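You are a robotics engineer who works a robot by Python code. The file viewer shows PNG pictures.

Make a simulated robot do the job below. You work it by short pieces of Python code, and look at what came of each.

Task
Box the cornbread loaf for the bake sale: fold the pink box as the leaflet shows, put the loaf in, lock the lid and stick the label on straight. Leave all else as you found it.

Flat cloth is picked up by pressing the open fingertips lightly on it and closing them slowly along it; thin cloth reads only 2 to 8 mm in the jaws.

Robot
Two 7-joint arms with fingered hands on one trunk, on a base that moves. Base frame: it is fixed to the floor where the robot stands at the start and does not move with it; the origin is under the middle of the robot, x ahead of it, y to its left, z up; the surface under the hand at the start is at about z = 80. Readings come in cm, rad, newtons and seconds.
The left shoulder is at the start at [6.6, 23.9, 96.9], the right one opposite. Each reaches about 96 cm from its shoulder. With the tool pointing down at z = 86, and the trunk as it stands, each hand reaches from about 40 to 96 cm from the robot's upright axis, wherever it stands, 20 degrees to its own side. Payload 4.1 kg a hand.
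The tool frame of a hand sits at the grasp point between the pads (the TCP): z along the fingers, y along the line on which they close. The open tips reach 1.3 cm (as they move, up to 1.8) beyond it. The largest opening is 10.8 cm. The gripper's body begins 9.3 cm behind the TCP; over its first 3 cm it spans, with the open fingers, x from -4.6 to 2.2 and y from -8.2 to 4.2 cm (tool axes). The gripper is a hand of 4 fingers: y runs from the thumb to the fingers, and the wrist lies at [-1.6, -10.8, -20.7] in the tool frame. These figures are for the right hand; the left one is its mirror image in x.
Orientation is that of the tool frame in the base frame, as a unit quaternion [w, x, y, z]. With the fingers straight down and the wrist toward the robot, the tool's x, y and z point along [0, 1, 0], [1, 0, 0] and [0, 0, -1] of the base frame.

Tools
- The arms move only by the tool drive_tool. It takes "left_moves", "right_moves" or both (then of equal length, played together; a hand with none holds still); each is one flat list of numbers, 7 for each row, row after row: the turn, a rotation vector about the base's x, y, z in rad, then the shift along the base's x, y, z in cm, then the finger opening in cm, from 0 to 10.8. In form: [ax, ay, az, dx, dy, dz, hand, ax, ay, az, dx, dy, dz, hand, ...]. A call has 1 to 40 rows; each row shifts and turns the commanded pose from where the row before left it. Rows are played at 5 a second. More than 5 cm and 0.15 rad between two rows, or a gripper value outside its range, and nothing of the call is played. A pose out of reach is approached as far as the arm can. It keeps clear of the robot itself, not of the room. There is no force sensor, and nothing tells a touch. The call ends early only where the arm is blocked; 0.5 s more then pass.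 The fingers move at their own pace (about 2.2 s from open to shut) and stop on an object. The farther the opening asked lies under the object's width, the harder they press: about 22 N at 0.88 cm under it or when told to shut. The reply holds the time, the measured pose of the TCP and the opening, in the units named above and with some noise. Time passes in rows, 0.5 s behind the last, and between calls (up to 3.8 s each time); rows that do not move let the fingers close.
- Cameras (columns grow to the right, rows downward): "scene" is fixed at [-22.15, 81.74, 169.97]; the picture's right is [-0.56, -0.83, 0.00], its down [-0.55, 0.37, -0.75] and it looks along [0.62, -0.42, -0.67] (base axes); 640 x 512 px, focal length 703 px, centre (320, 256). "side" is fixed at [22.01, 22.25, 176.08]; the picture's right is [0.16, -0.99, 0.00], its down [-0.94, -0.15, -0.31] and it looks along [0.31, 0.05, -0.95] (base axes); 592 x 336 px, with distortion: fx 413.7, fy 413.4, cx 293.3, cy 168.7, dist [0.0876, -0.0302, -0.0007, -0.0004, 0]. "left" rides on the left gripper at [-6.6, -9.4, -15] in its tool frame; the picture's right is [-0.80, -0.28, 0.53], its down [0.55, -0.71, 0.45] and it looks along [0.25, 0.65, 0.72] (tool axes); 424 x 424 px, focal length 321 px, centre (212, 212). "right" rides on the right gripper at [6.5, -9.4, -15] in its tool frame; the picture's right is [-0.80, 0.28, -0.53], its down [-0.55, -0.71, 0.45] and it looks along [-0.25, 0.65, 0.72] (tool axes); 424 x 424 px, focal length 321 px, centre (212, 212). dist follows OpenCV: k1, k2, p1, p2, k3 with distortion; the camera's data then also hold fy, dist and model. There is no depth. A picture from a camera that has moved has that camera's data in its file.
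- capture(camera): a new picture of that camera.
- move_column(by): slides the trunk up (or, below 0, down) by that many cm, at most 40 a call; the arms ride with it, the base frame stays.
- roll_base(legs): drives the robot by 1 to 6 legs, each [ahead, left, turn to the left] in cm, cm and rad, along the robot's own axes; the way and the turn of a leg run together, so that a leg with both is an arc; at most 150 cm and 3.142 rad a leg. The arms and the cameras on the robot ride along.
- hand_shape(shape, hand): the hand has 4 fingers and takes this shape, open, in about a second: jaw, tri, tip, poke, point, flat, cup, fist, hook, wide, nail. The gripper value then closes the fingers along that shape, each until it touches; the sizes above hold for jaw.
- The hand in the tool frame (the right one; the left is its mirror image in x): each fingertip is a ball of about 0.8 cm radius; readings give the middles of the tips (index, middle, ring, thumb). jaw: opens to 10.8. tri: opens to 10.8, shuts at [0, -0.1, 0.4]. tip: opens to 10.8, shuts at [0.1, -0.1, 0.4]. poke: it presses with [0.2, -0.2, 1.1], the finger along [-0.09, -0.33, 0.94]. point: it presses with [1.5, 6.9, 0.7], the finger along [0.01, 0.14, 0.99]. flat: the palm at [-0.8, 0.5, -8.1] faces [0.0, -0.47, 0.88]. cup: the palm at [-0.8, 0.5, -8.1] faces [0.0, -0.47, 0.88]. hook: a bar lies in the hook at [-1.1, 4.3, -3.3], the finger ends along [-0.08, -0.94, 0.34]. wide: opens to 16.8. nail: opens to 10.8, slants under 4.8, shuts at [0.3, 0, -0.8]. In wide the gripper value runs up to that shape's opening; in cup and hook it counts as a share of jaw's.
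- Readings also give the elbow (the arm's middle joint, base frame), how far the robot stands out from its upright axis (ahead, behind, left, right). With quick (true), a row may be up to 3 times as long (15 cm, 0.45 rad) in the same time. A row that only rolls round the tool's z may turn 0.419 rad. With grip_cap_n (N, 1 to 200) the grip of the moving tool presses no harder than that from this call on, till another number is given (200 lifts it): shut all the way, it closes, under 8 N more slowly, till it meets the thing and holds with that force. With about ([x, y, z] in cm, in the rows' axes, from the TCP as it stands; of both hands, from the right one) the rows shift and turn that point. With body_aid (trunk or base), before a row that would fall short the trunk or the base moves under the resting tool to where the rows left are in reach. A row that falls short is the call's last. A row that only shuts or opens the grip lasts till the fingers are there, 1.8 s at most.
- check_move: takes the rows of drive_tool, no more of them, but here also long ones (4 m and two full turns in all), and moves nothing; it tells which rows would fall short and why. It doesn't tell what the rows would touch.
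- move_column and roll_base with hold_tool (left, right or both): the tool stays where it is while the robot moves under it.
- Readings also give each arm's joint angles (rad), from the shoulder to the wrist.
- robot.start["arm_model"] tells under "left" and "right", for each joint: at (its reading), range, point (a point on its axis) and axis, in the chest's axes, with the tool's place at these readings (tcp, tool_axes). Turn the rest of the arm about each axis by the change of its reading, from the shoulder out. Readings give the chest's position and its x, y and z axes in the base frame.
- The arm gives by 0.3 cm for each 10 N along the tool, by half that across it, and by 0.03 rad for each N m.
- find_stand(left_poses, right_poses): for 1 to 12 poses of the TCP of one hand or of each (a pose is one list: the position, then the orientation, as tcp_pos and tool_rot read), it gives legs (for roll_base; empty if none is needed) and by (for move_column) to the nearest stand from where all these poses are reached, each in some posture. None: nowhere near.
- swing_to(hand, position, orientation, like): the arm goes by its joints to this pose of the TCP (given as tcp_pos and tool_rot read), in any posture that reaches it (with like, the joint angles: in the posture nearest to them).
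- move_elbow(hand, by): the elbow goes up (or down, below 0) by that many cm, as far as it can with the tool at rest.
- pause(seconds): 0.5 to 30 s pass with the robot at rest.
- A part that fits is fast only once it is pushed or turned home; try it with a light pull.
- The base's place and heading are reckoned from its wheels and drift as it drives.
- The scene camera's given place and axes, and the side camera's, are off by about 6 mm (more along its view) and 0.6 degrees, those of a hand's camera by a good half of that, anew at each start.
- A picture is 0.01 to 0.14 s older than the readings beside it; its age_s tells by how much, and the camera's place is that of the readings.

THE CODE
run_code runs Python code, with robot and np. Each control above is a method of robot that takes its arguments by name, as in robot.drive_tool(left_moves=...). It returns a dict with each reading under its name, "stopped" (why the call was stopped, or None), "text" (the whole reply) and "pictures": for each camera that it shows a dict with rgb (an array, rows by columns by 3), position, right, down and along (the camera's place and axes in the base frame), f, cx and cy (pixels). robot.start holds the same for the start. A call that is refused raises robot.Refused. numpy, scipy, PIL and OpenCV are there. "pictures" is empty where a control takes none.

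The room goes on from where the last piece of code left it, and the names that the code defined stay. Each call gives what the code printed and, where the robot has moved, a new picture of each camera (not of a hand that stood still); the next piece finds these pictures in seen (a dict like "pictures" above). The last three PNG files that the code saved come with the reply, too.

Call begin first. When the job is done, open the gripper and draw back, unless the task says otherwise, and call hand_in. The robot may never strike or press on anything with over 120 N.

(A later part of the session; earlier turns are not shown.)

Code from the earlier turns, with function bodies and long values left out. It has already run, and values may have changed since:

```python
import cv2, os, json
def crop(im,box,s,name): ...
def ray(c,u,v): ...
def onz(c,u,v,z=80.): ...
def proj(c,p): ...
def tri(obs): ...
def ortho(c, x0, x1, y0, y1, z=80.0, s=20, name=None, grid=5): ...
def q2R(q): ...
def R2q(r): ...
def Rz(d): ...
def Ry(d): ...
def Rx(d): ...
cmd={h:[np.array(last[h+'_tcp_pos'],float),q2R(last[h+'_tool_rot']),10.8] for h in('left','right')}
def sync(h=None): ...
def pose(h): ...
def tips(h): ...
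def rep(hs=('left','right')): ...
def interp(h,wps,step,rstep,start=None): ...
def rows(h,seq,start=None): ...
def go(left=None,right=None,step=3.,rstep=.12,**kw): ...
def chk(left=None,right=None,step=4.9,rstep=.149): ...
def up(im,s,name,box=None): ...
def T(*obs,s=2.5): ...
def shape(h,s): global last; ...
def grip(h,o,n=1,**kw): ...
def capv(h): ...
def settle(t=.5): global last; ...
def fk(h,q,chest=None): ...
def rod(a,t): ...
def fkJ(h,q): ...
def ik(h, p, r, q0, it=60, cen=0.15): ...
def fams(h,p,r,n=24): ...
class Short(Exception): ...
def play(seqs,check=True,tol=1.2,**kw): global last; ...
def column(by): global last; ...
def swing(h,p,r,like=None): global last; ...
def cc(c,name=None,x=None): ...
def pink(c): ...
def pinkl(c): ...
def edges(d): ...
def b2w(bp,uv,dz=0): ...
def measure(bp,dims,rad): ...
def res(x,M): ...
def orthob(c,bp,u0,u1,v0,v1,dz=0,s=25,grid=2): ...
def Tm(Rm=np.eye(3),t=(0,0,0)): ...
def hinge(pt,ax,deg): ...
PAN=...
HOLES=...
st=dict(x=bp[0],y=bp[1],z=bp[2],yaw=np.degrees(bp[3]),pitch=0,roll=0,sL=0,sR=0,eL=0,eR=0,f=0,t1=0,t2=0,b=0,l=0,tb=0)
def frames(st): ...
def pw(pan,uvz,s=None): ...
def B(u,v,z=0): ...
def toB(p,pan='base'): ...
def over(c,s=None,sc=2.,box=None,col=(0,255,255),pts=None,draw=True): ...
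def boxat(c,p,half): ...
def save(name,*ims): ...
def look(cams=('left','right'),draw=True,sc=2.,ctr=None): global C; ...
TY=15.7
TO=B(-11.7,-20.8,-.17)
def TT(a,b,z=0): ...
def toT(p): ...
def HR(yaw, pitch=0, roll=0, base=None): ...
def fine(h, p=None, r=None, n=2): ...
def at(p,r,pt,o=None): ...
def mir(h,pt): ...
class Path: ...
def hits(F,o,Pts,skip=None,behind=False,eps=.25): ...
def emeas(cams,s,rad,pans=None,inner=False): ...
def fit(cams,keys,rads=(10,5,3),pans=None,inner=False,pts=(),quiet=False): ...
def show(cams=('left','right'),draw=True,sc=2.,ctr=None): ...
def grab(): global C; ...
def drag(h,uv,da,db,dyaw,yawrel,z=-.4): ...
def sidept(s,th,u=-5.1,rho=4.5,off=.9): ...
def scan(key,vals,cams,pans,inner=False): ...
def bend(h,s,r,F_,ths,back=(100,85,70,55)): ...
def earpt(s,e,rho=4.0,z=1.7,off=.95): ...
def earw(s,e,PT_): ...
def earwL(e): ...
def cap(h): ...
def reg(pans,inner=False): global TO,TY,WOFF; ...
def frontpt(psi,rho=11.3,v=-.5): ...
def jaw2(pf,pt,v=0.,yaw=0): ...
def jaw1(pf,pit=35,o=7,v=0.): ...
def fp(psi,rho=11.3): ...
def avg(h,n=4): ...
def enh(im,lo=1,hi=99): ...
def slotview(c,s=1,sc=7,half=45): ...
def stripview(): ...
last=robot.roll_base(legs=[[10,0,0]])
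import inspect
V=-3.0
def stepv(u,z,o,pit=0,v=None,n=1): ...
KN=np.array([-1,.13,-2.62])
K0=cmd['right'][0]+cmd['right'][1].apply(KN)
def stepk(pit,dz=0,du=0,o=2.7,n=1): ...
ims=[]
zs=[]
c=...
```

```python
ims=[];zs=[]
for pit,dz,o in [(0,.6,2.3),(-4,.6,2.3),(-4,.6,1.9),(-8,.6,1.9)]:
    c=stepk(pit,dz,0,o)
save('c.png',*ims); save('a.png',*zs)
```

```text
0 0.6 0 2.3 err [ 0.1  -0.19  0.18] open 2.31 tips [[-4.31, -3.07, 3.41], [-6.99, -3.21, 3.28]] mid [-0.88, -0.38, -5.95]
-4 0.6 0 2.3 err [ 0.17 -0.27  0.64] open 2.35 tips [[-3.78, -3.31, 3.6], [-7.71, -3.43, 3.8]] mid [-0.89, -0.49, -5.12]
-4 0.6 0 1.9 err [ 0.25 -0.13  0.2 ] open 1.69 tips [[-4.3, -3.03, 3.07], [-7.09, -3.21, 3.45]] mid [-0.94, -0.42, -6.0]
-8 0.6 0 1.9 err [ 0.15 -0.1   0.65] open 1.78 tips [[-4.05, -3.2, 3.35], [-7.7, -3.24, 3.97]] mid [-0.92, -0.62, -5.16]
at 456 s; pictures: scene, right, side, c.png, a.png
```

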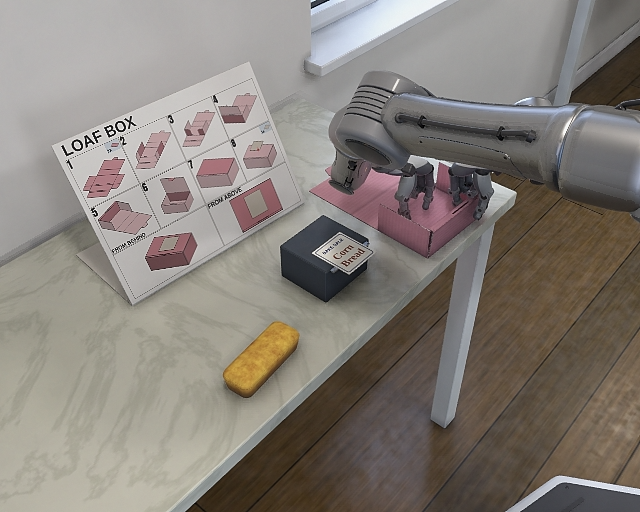

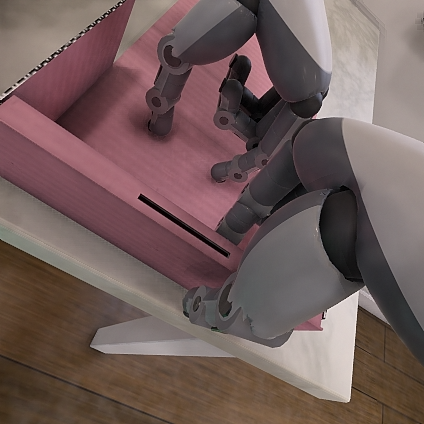

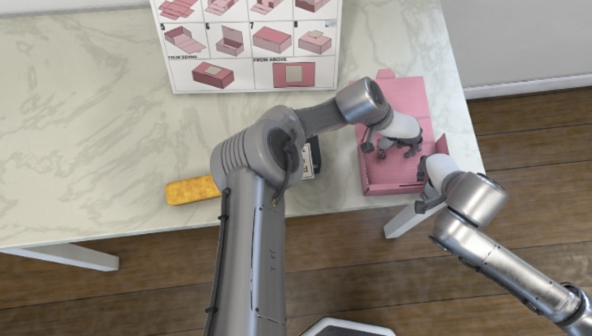

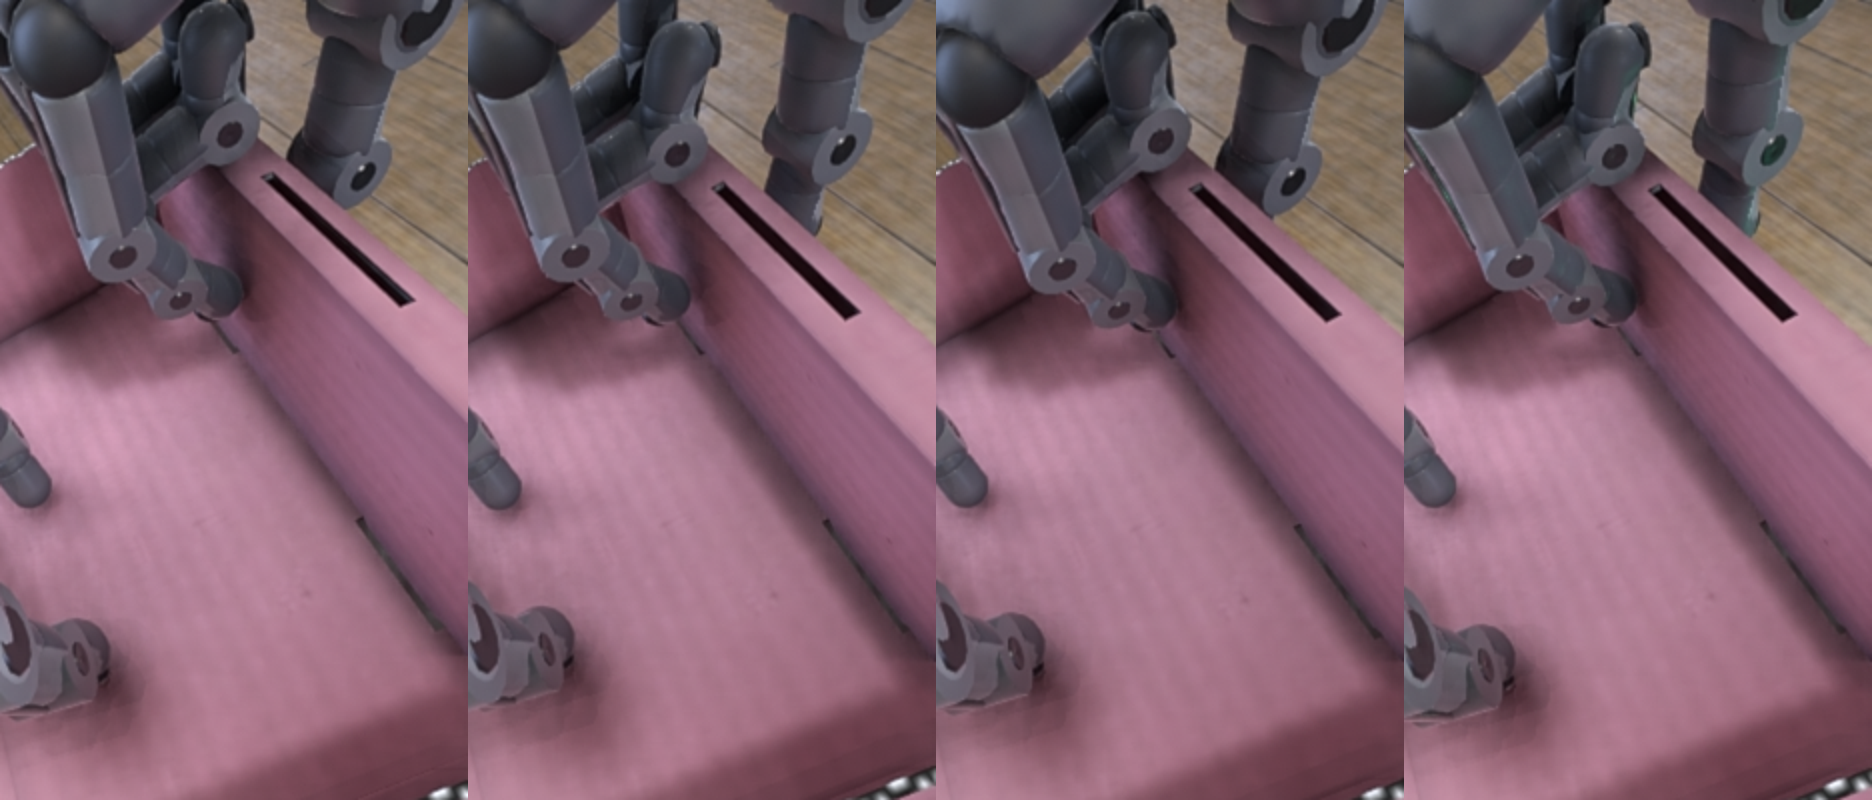

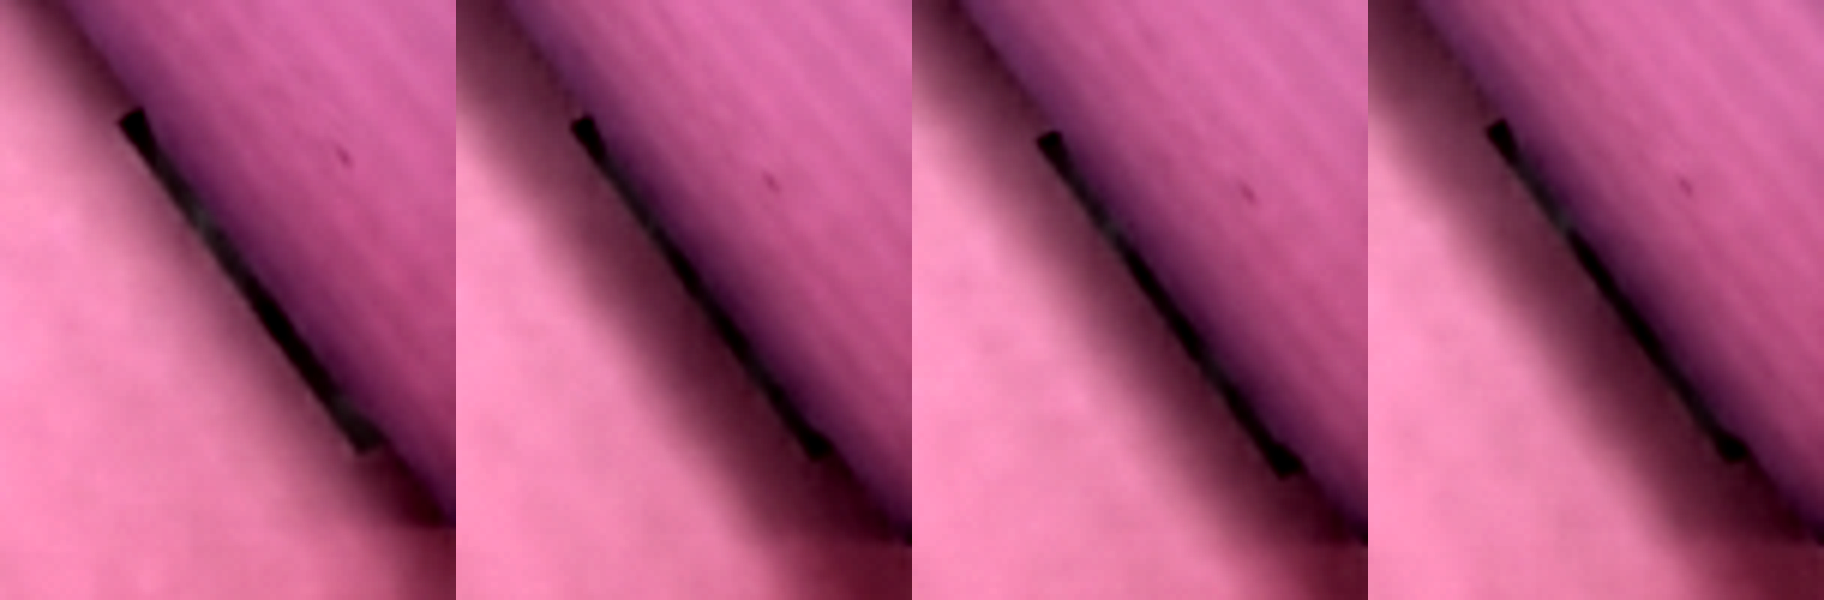

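```python
ims=[];zs=[]
for pit,dz,o in [(-8,.2,1.9),(-8,.3,2.6),(-4,.4,3.6),(0,.4,4.5)]:
    c=stepk(pit,dz,0,o)
save('c.png',*ims); save('a.png',*zs)
```

```text
-8 0.2 0 1.9 err [ 0.37 -0.06  1.  ] open 2.02 tips [[-4.06, -3.11, 3.39], [-7.47, -3.25, 3.91]] mid [-0.95, -0.53, -5.26]
-8 0.3 0 2.6 err [ 0.38 -0.06  0.95] open 2.46 tips [[-3.68, -3.19, 3.47], [-7.71, -3.26, 3.97]] mid [-0.86, -0.47, -5.19]
-4 0.4 0 3.6 err [ 0.25 -0.13  0.9 ] open 3.51 tips [[-3.14, -3.17, 3.55], [-8.3, -3.31, 3.94]] mid [-1.02, -0.41, -4.95]
0 0.4 0 4.5 err [ 0.4  -0.06  0.69] open 4.43 tips [[-2.27, -3.18, 3.54], [-8.26, -3.56, 3.58]] mid [-1.04, -0.31, -5.11]
at 460 s; pictures: scene, right, side, c.png, a.png
```

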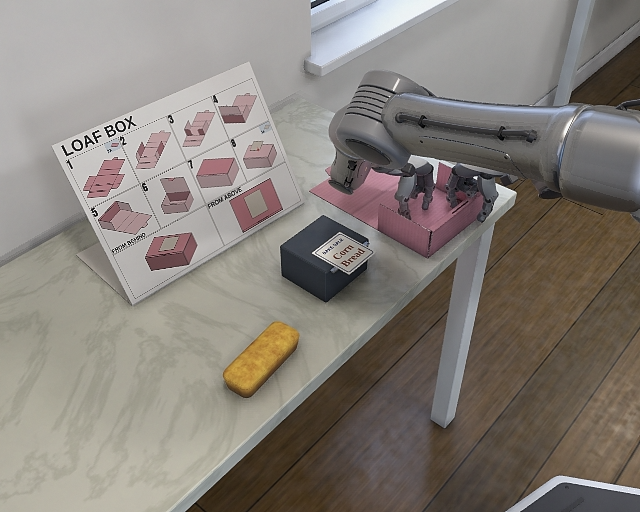

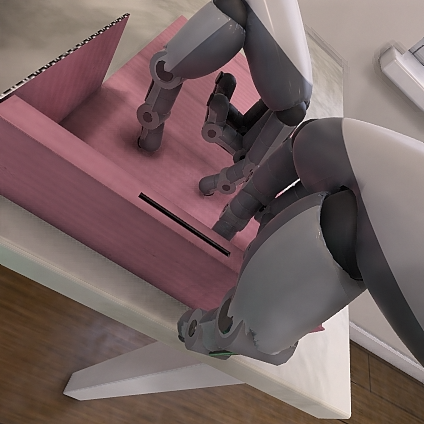

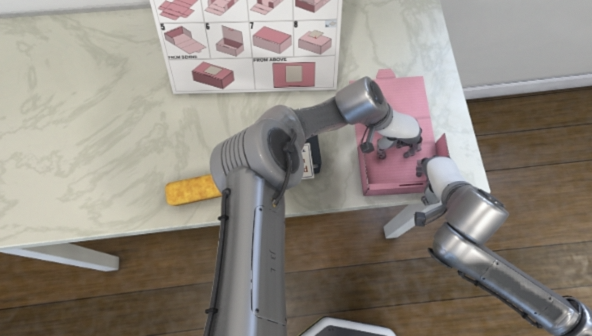

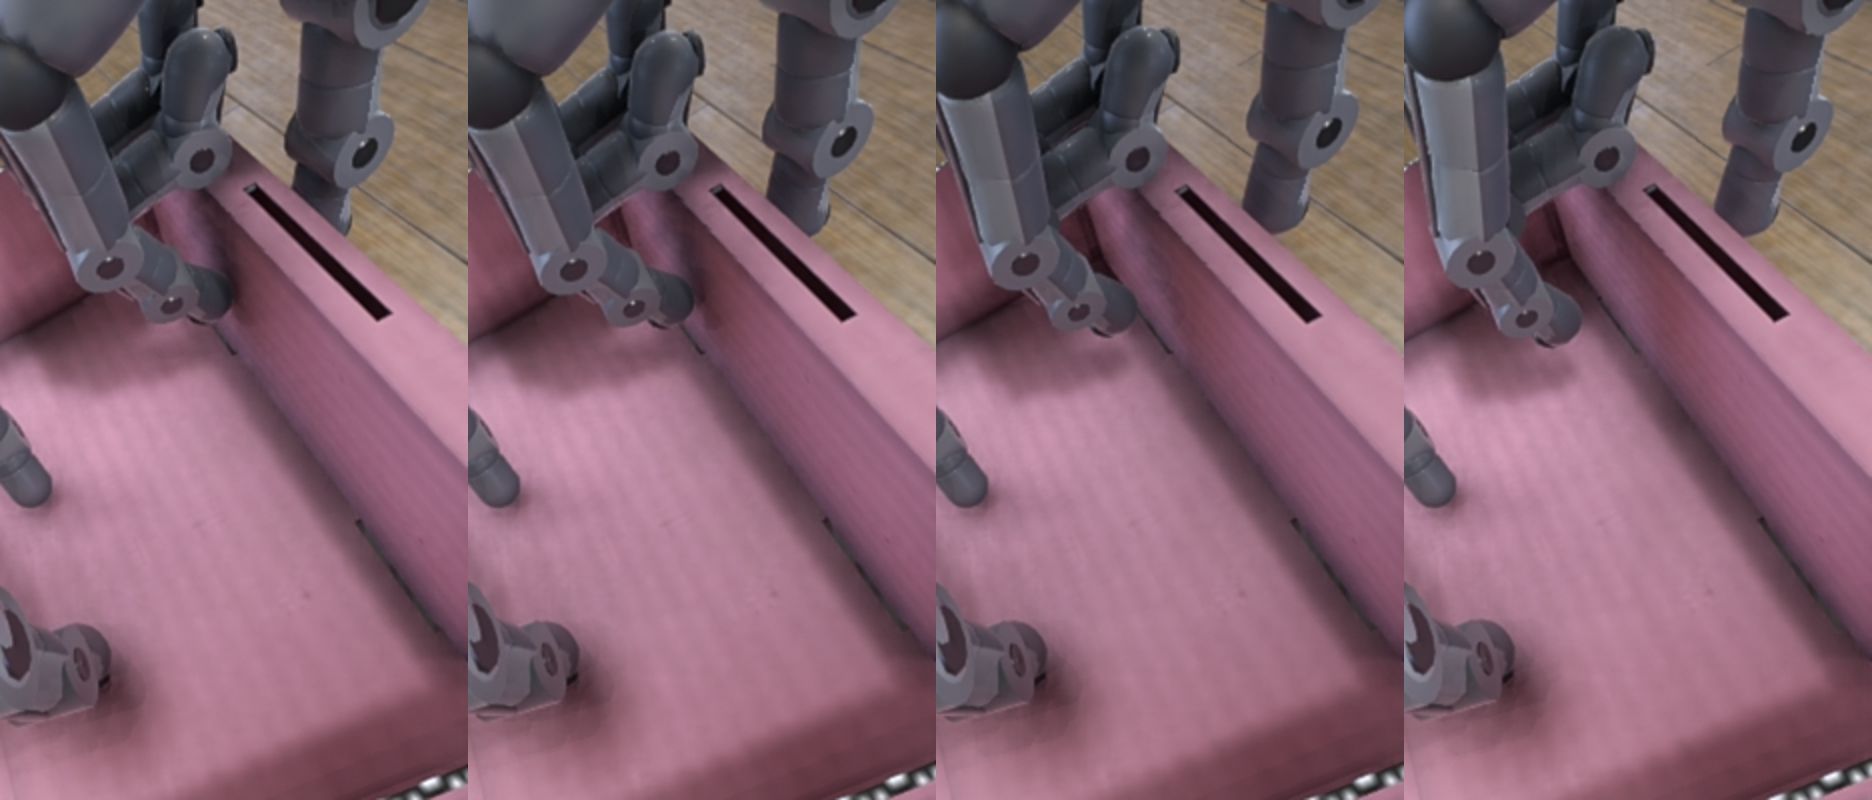

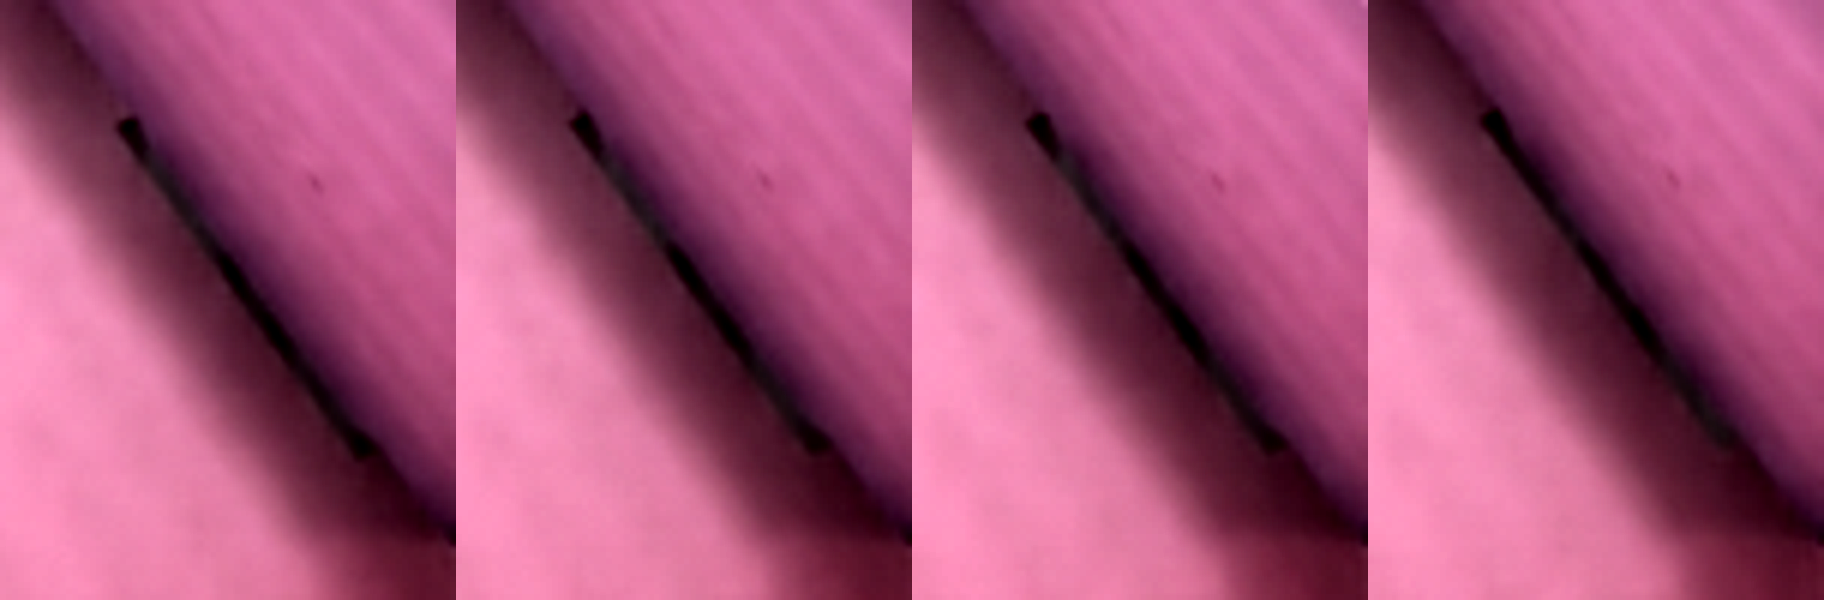

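```python
ims=[];zs=[]
for pit,dz,o in [(0,.9,4.5),(0,1.3,4.5),(0,1.8,4.5),(0,3.,4.5)]:
    c=stepk(pit,dz,0,o)
save('c.png',*ims); save('a.png',*zs)
grab(); show(draw=False,cams=())
```

```text
0 0.9 0 4.5 err [ 0.22 -0.06  0.41] open 4.44 tips [[-2.35, -3.01, 3.69], [-8.44, -3.52, 3.81]] mid [-1.03, -0.51, -4.97]
0 1.3 0 4.5 err [ 0.1  -0.19  0.17] open 4.48 tips [[-2.5, -3.1, 3.84], [-8.59, -3.62, 3.99]] mid [-1.02, -0.4, -4.99]
0 1.8 0 4.5 err [ 0.2  -0.13  0.19] open 4.48 tips [[-2.39, -3.07, 4.36], [-8.48, -3.58, 4.51]] mid [-1.02, -0.4, -4.99]
0 3.0 0 4.5 err [ 0.17 -0.03  0.15] open 4.48 tips [[-2.4, -2.97, 5.52], [-8.48, -3.48, 5.67]] mid [-1.02, -0.4, -4.99]
at 466 s; pictures: scene, right, side, c.png, a.png, b.png
```

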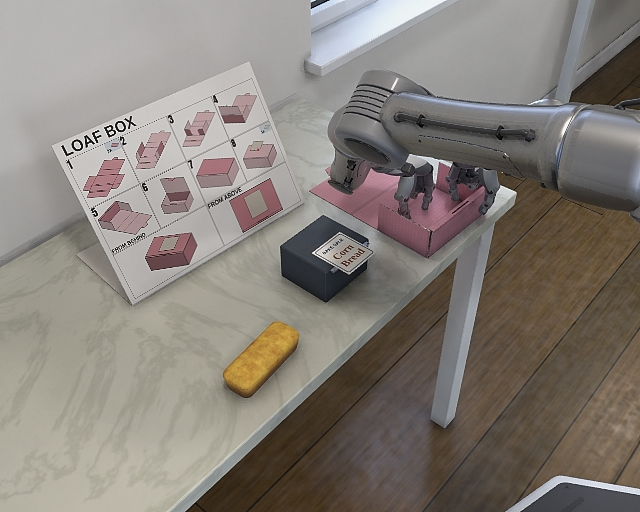

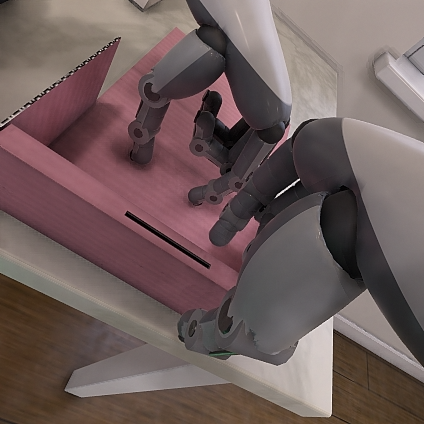

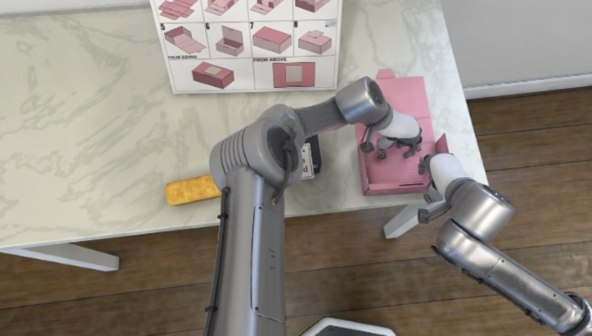

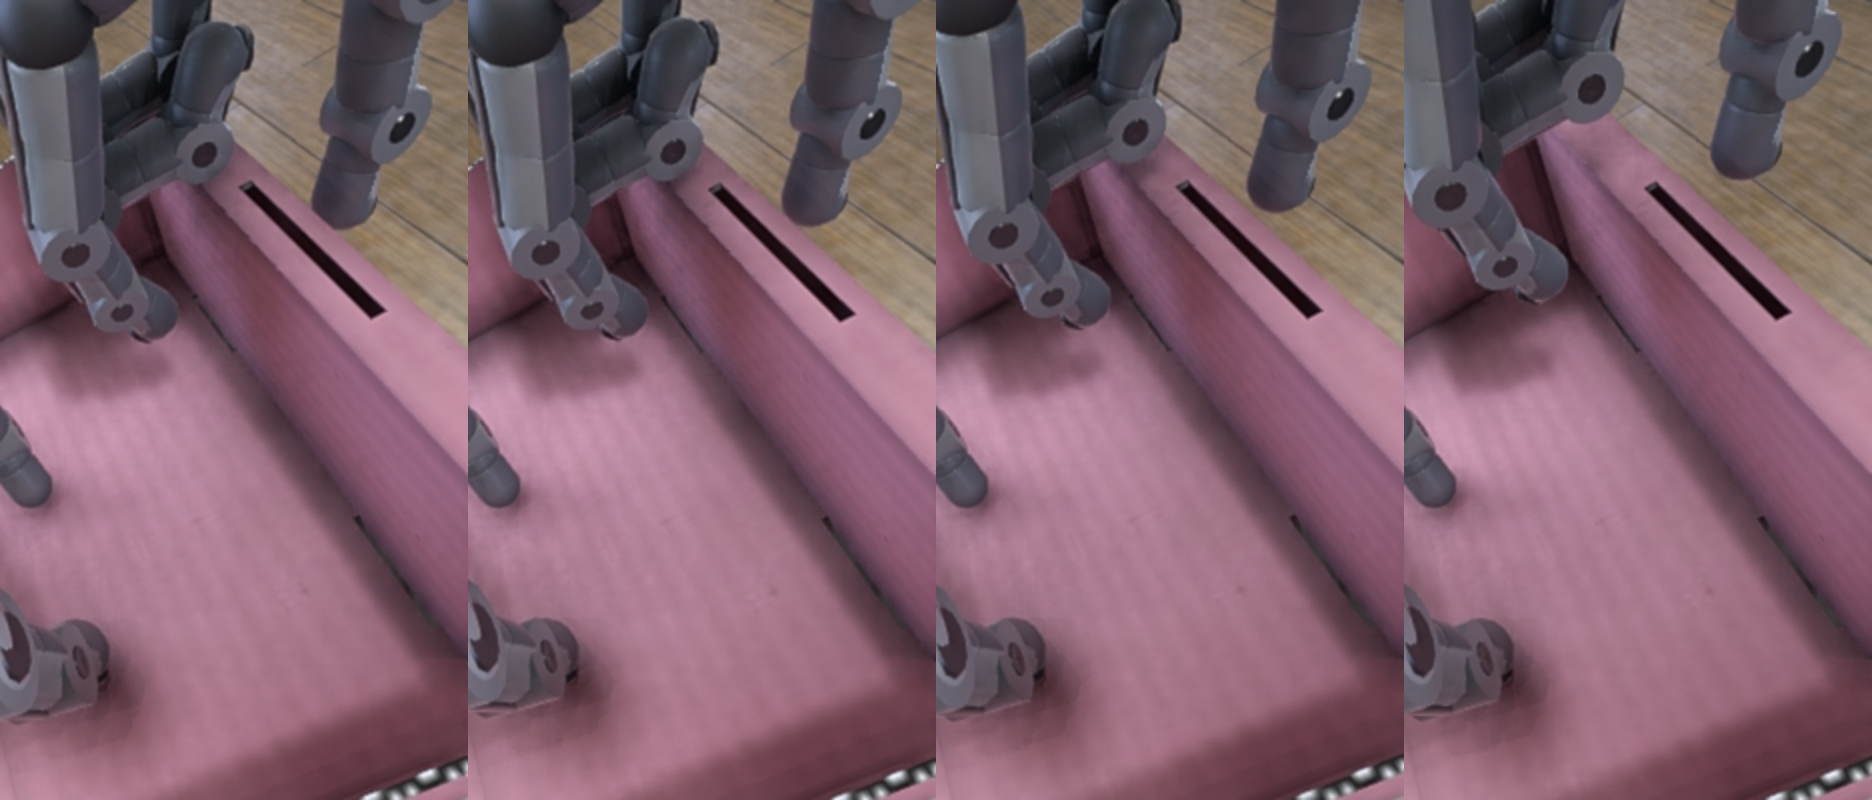

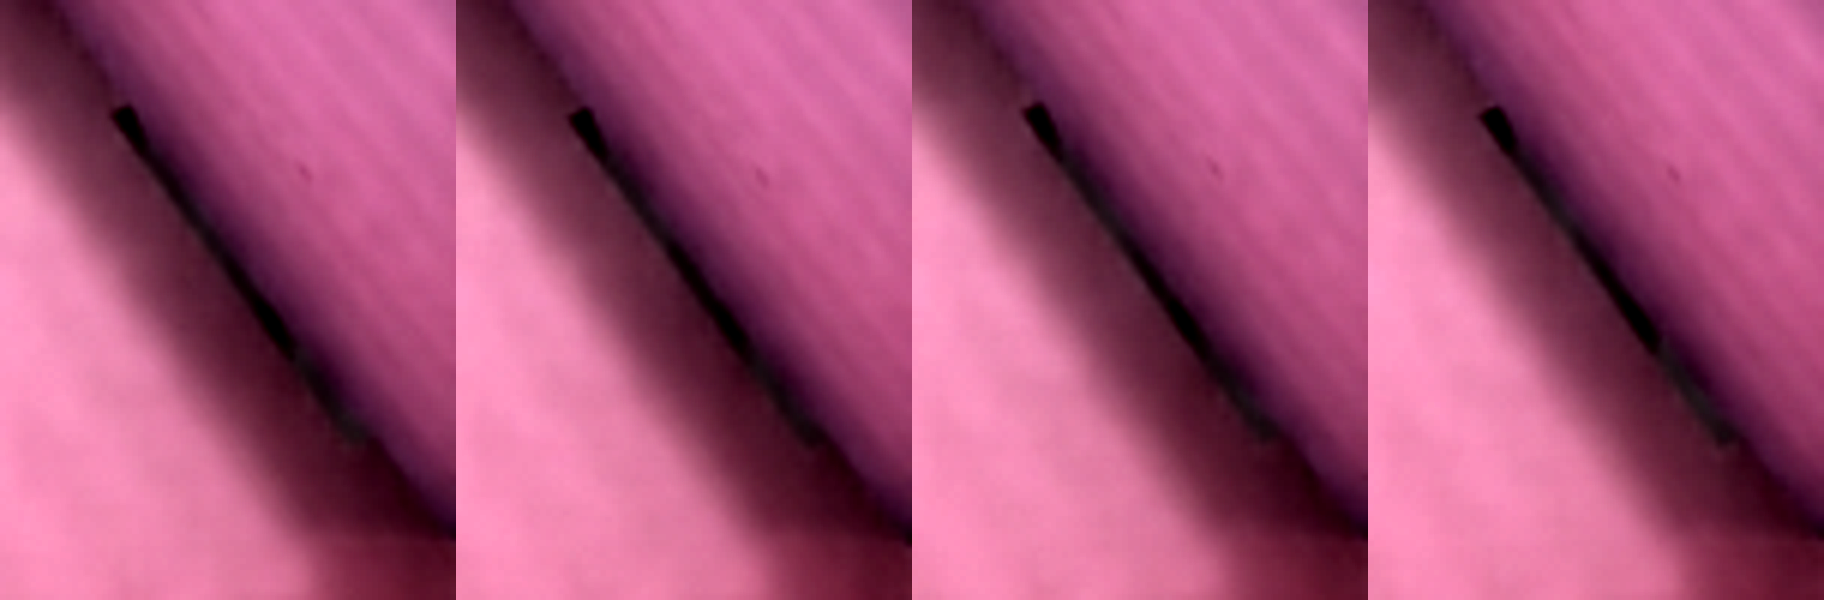

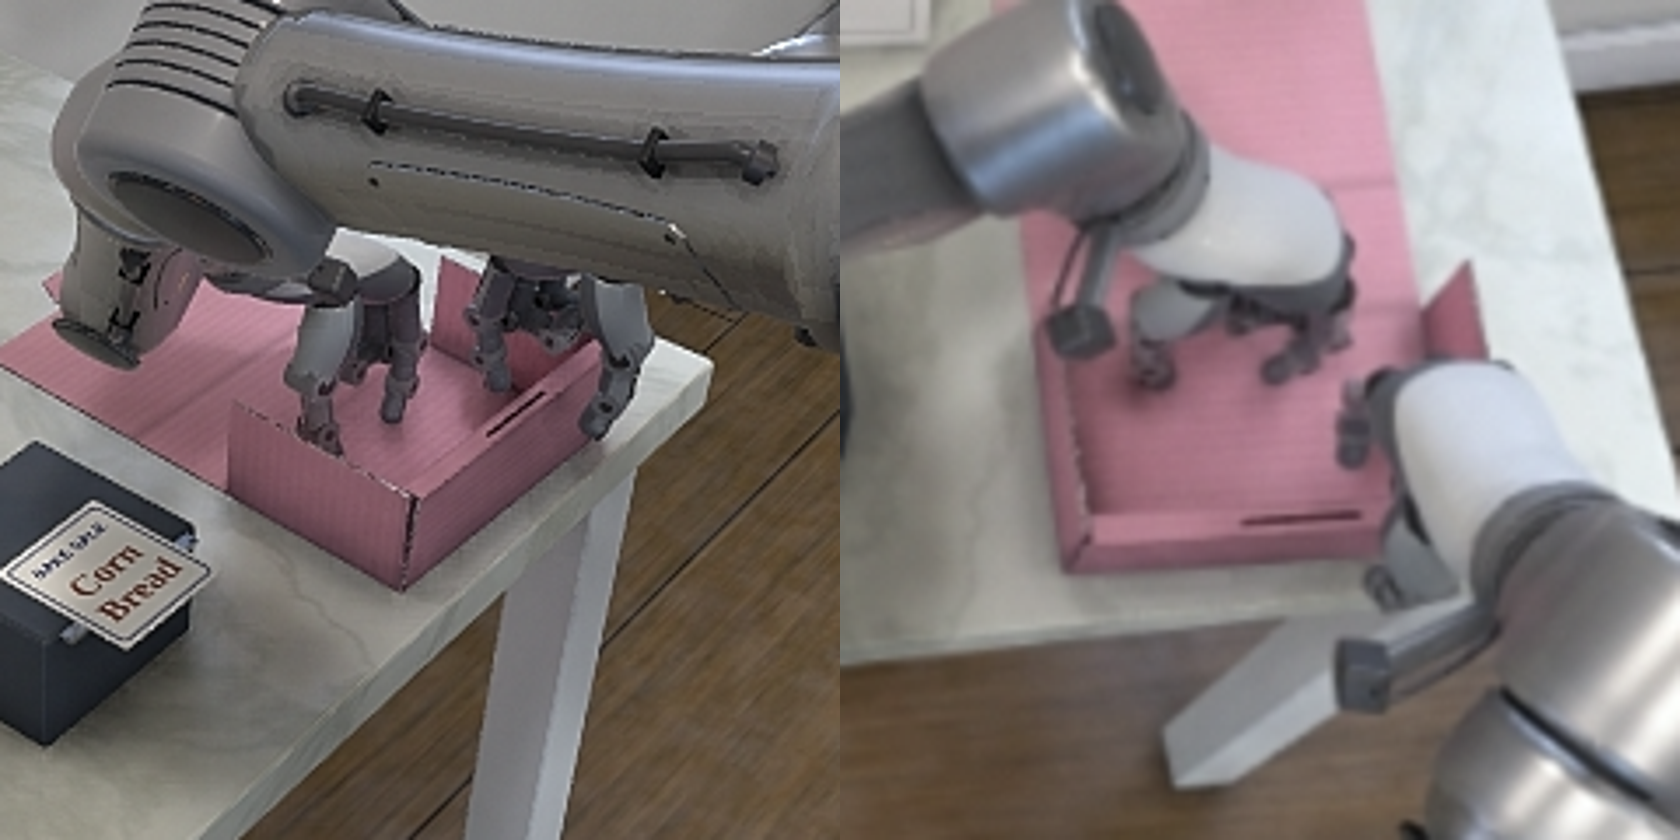

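```python
go(right=[(B(-6,-4,11),HR(0,0),4.5),(B(-8,-12,16),HR(0,0),4.5)],step=2)
rl=cmd['left'][1]
go(left=[(B(3.5,1,2.5),rl,4)],step=.5)
go(left=[(B(3.5,1,11),rl,4),(B(2,6,18),rl,4)],step=2.5)
rep()
st.update(f=90,t1=90,t2=90,sL=90,sR=90)
grab()
fit([C['left'],C['right'],C['scene'],C['side']],['x','y','yaw','f','t1','sL','sR'],rads=(8,5,3),inner=False)
show()
```

```text
left pos [58.    8.45 98.47] err [0.08 0.01 0.3 ] rerr [-0.3  -0.21  0.14] open 4.2 j [ 1.62  0.81 -2.17  1.42 -0.12  0.58  1.73]
right pos [ 52.7  -11.36  96.24] err [0.38 0.02 0.07] rerr [-0.32 -0.04  0.12] open 4.48 j [ 0.55  0.56 -0.76  2.13  0.34 -1.58  0.85]
fit n 593 med 0.41 {'x': 57.62, 'y': 2.17, 'yaw': 13.57, 'f': 88.81, 't1': 78.87, 'sL': 90.0, 'sR': 90.93} table [ 8.29 19.81]
at 472 s; pictures: scene, right, left, side, a.png, b.png
```

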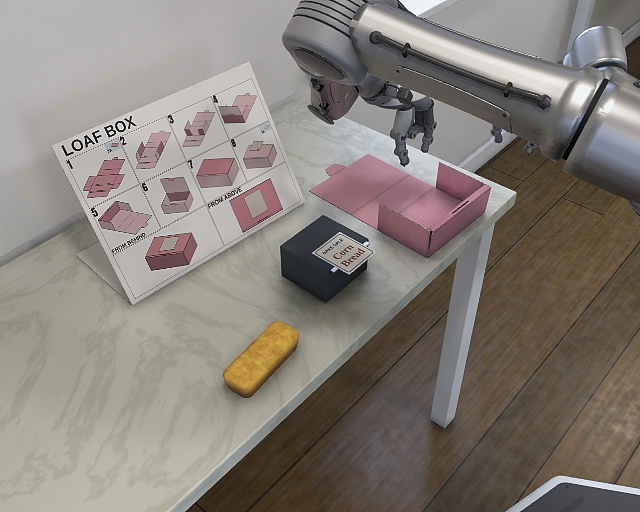

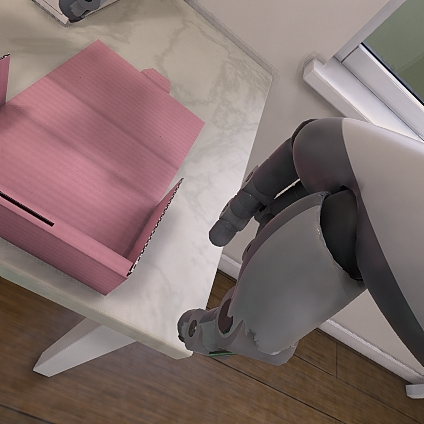

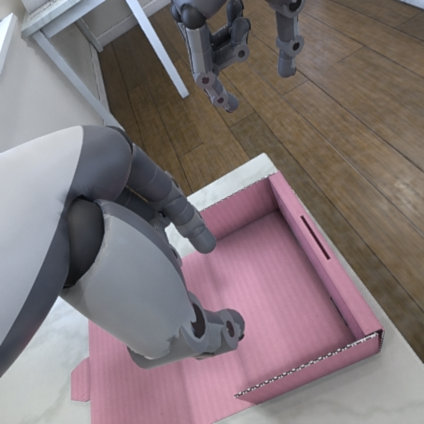

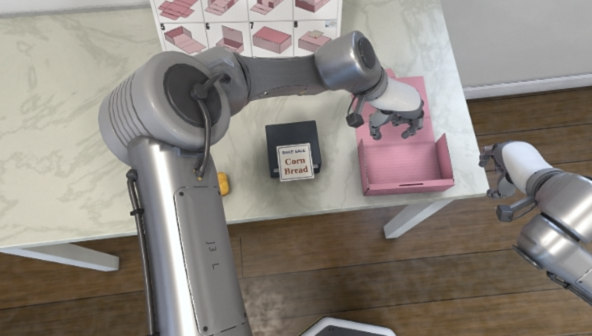

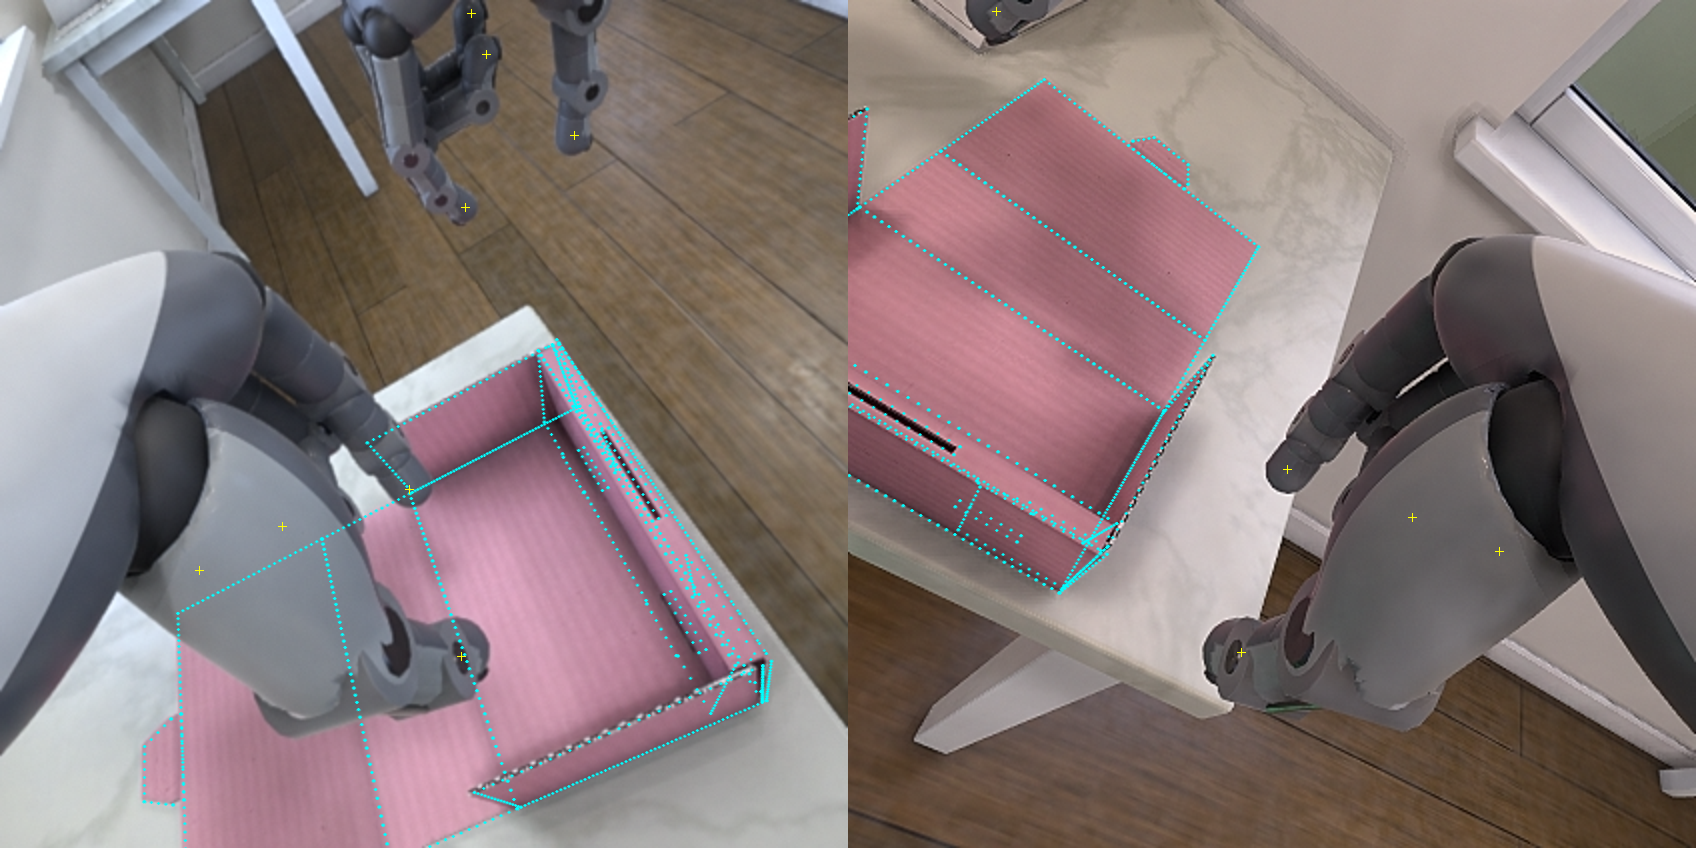

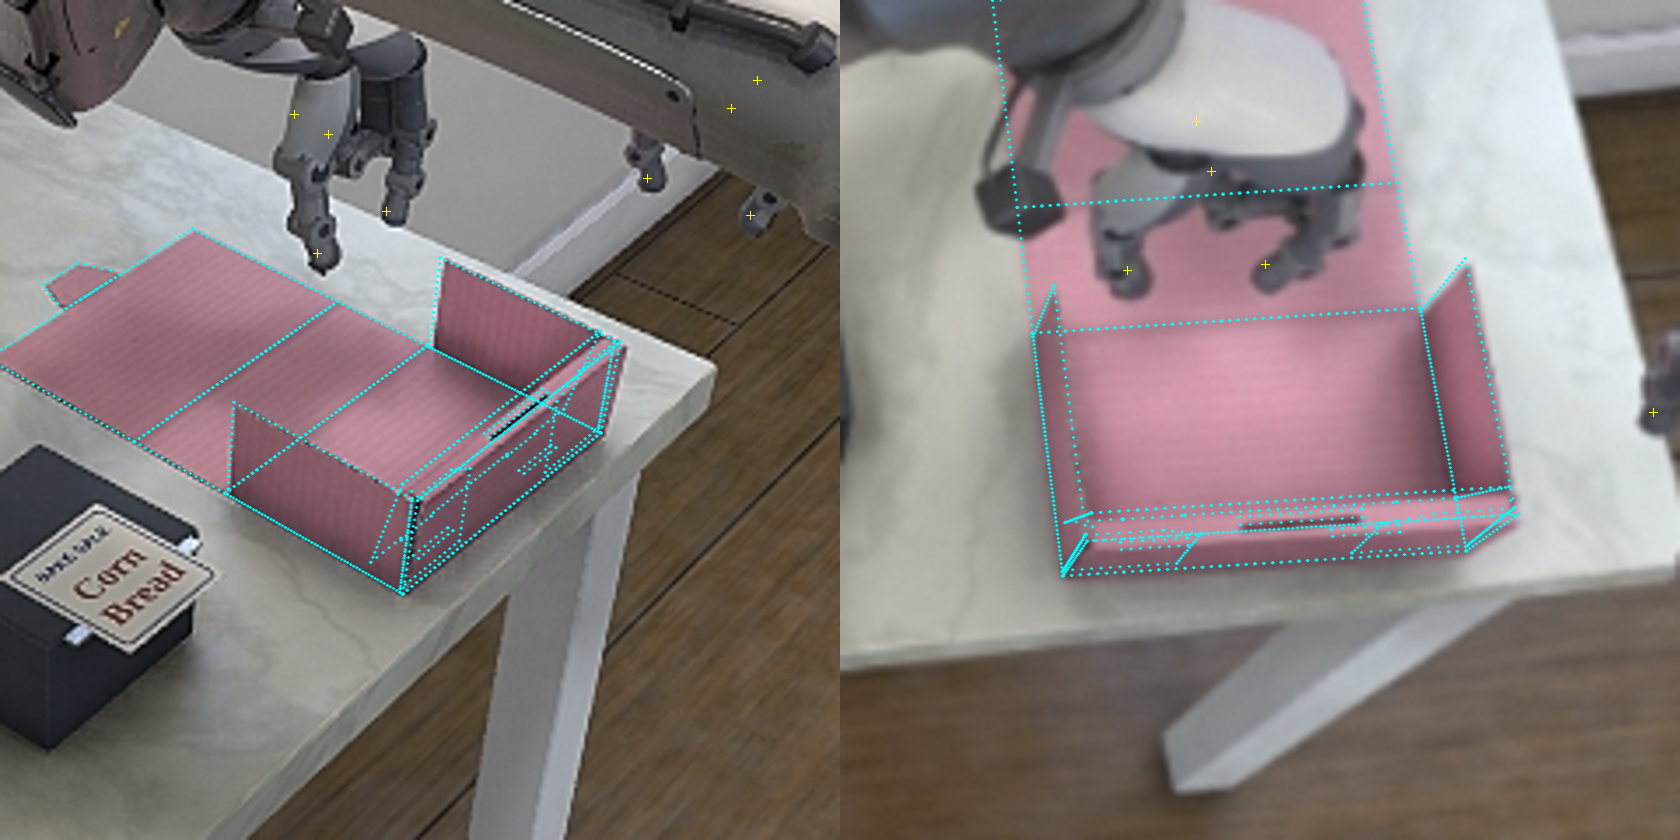

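```python
st.update(f=90,t1=90,t2=90,sL=90,sR=90)
c=avg('scene',8)
src=np.float32([[53,143],[248,62],[305,203],[133,302]]); Wd,Hd=1700,1250
M=cv2.getPerspectiveTransform(src,np.float32([[0,0],[Wd,0],[Wd,Hd],[0,Hd]]))
save('a.png',cv2.warpPerspective(c['rgb'],M,(Wd,Hd),flags=cv2.INTER_LANCZOS4))
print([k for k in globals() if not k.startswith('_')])
print(TO,TY,toT(B(0,0)),toT(B(25,9.6)),toT(B(25,-9.6)),toT(B(27.8,0)))
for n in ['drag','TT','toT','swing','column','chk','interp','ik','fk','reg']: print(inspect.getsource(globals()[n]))
```

```text
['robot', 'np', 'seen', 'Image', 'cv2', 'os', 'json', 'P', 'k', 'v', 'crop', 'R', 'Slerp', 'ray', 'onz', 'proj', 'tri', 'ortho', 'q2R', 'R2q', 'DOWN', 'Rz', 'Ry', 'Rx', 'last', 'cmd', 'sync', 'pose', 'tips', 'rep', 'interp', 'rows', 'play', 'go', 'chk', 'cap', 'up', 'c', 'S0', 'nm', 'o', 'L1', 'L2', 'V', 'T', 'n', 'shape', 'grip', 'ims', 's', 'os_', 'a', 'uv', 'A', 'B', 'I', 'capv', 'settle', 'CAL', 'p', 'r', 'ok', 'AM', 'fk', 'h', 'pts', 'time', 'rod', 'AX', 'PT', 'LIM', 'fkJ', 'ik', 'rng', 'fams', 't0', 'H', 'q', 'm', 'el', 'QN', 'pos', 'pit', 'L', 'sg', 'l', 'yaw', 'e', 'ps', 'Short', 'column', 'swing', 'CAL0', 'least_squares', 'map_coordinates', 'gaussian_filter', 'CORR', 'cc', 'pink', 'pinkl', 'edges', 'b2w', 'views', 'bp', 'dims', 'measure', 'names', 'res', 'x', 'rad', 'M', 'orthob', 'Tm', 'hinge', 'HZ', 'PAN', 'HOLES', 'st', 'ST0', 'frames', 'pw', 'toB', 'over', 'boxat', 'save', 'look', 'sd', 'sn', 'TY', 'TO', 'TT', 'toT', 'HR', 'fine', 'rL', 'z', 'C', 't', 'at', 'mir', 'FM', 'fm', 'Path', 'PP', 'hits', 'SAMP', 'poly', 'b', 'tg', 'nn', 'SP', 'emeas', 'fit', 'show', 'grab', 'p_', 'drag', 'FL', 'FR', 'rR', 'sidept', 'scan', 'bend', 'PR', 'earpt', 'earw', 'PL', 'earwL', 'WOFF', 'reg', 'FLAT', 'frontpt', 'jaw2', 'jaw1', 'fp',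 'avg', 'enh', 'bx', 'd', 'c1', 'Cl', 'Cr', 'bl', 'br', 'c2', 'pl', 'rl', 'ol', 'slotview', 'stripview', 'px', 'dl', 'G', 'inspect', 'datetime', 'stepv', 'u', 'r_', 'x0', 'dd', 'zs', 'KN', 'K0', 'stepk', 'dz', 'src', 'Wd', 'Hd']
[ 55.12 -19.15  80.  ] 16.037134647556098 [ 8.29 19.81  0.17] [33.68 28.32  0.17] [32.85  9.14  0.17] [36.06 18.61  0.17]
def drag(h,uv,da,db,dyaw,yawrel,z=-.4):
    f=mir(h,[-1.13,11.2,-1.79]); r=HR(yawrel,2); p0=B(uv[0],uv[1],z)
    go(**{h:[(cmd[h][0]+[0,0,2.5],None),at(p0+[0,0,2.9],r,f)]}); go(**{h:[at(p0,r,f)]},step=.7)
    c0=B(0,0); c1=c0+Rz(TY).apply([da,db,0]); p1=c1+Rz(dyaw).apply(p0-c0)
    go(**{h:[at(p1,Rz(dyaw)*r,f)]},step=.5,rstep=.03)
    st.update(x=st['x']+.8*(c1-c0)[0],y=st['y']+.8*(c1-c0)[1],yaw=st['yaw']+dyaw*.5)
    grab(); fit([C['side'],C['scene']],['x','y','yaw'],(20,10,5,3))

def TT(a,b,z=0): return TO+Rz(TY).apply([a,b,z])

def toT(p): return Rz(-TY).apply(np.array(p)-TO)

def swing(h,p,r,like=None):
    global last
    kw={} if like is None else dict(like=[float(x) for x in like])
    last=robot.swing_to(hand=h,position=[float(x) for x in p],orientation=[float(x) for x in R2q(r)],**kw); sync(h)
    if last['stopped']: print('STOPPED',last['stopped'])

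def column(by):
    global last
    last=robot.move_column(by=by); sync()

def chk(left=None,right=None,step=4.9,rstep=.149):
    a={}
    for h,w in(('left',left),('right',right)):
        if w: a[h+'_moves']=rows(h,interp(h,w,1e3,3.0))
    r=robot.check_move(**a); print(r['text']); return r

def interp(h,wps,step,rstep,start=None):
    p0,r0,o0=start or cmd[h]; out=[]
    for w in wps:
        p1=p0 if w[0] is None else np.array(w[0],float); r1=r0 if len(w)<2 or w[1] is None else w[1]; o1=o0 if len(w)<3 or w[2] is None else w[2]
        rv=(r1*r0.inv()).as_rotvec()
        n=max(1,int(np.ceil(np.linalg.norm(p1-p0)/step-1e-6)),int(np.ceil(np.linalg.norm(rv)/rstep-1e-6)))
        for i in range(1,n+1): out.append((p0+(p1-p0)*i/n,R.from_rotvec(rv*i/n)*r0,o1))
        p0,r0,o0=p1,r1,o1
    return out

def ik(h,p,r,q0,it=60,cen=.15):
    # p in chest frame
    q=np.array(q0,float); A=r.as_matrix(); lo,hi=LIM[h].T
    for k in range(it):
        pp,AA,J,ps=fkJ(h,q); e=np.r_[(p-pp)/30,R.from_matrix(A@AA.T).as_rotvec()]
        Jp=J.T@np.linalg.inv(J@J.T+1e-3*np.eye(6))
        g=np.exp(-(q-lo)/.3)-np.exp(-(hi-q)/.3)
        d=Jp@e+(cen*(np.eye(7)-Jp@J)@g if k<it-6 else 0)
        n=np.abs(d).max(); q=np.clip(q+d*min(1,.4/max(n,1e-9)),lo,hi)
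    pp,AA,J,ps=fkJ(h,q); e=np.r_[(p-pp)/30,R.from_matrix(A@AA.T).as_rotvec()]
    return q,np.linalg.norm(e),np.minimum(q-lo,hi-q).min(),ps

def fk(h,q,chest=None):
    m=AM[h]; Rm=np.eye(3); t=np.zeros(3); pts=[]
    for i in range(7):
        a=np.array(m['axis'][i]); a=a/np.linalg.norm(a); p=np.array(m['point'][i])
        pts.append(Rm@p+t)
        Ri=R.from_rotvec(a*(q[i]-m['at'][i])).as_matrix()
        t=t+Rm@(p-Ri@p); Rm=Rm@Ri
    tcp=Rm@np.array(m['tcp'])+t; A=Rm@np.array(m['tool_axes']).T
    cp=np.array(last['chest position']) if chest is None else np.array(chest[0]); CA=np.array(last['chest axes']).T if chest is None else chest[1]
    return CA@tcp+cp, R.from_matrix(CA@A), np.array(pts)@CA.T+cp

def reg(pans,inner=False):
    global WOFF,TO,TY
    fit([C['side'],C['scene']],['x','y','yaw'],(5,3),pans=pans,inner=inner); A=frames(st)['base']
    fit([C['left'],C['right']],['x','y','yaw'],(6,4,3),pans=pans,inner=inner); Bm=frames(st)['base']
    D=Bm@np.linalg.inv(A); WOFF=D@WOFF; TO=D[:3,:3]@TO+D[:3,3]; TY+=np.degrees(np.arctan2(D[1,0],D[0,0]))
at 472 s; pictures: a.png
```

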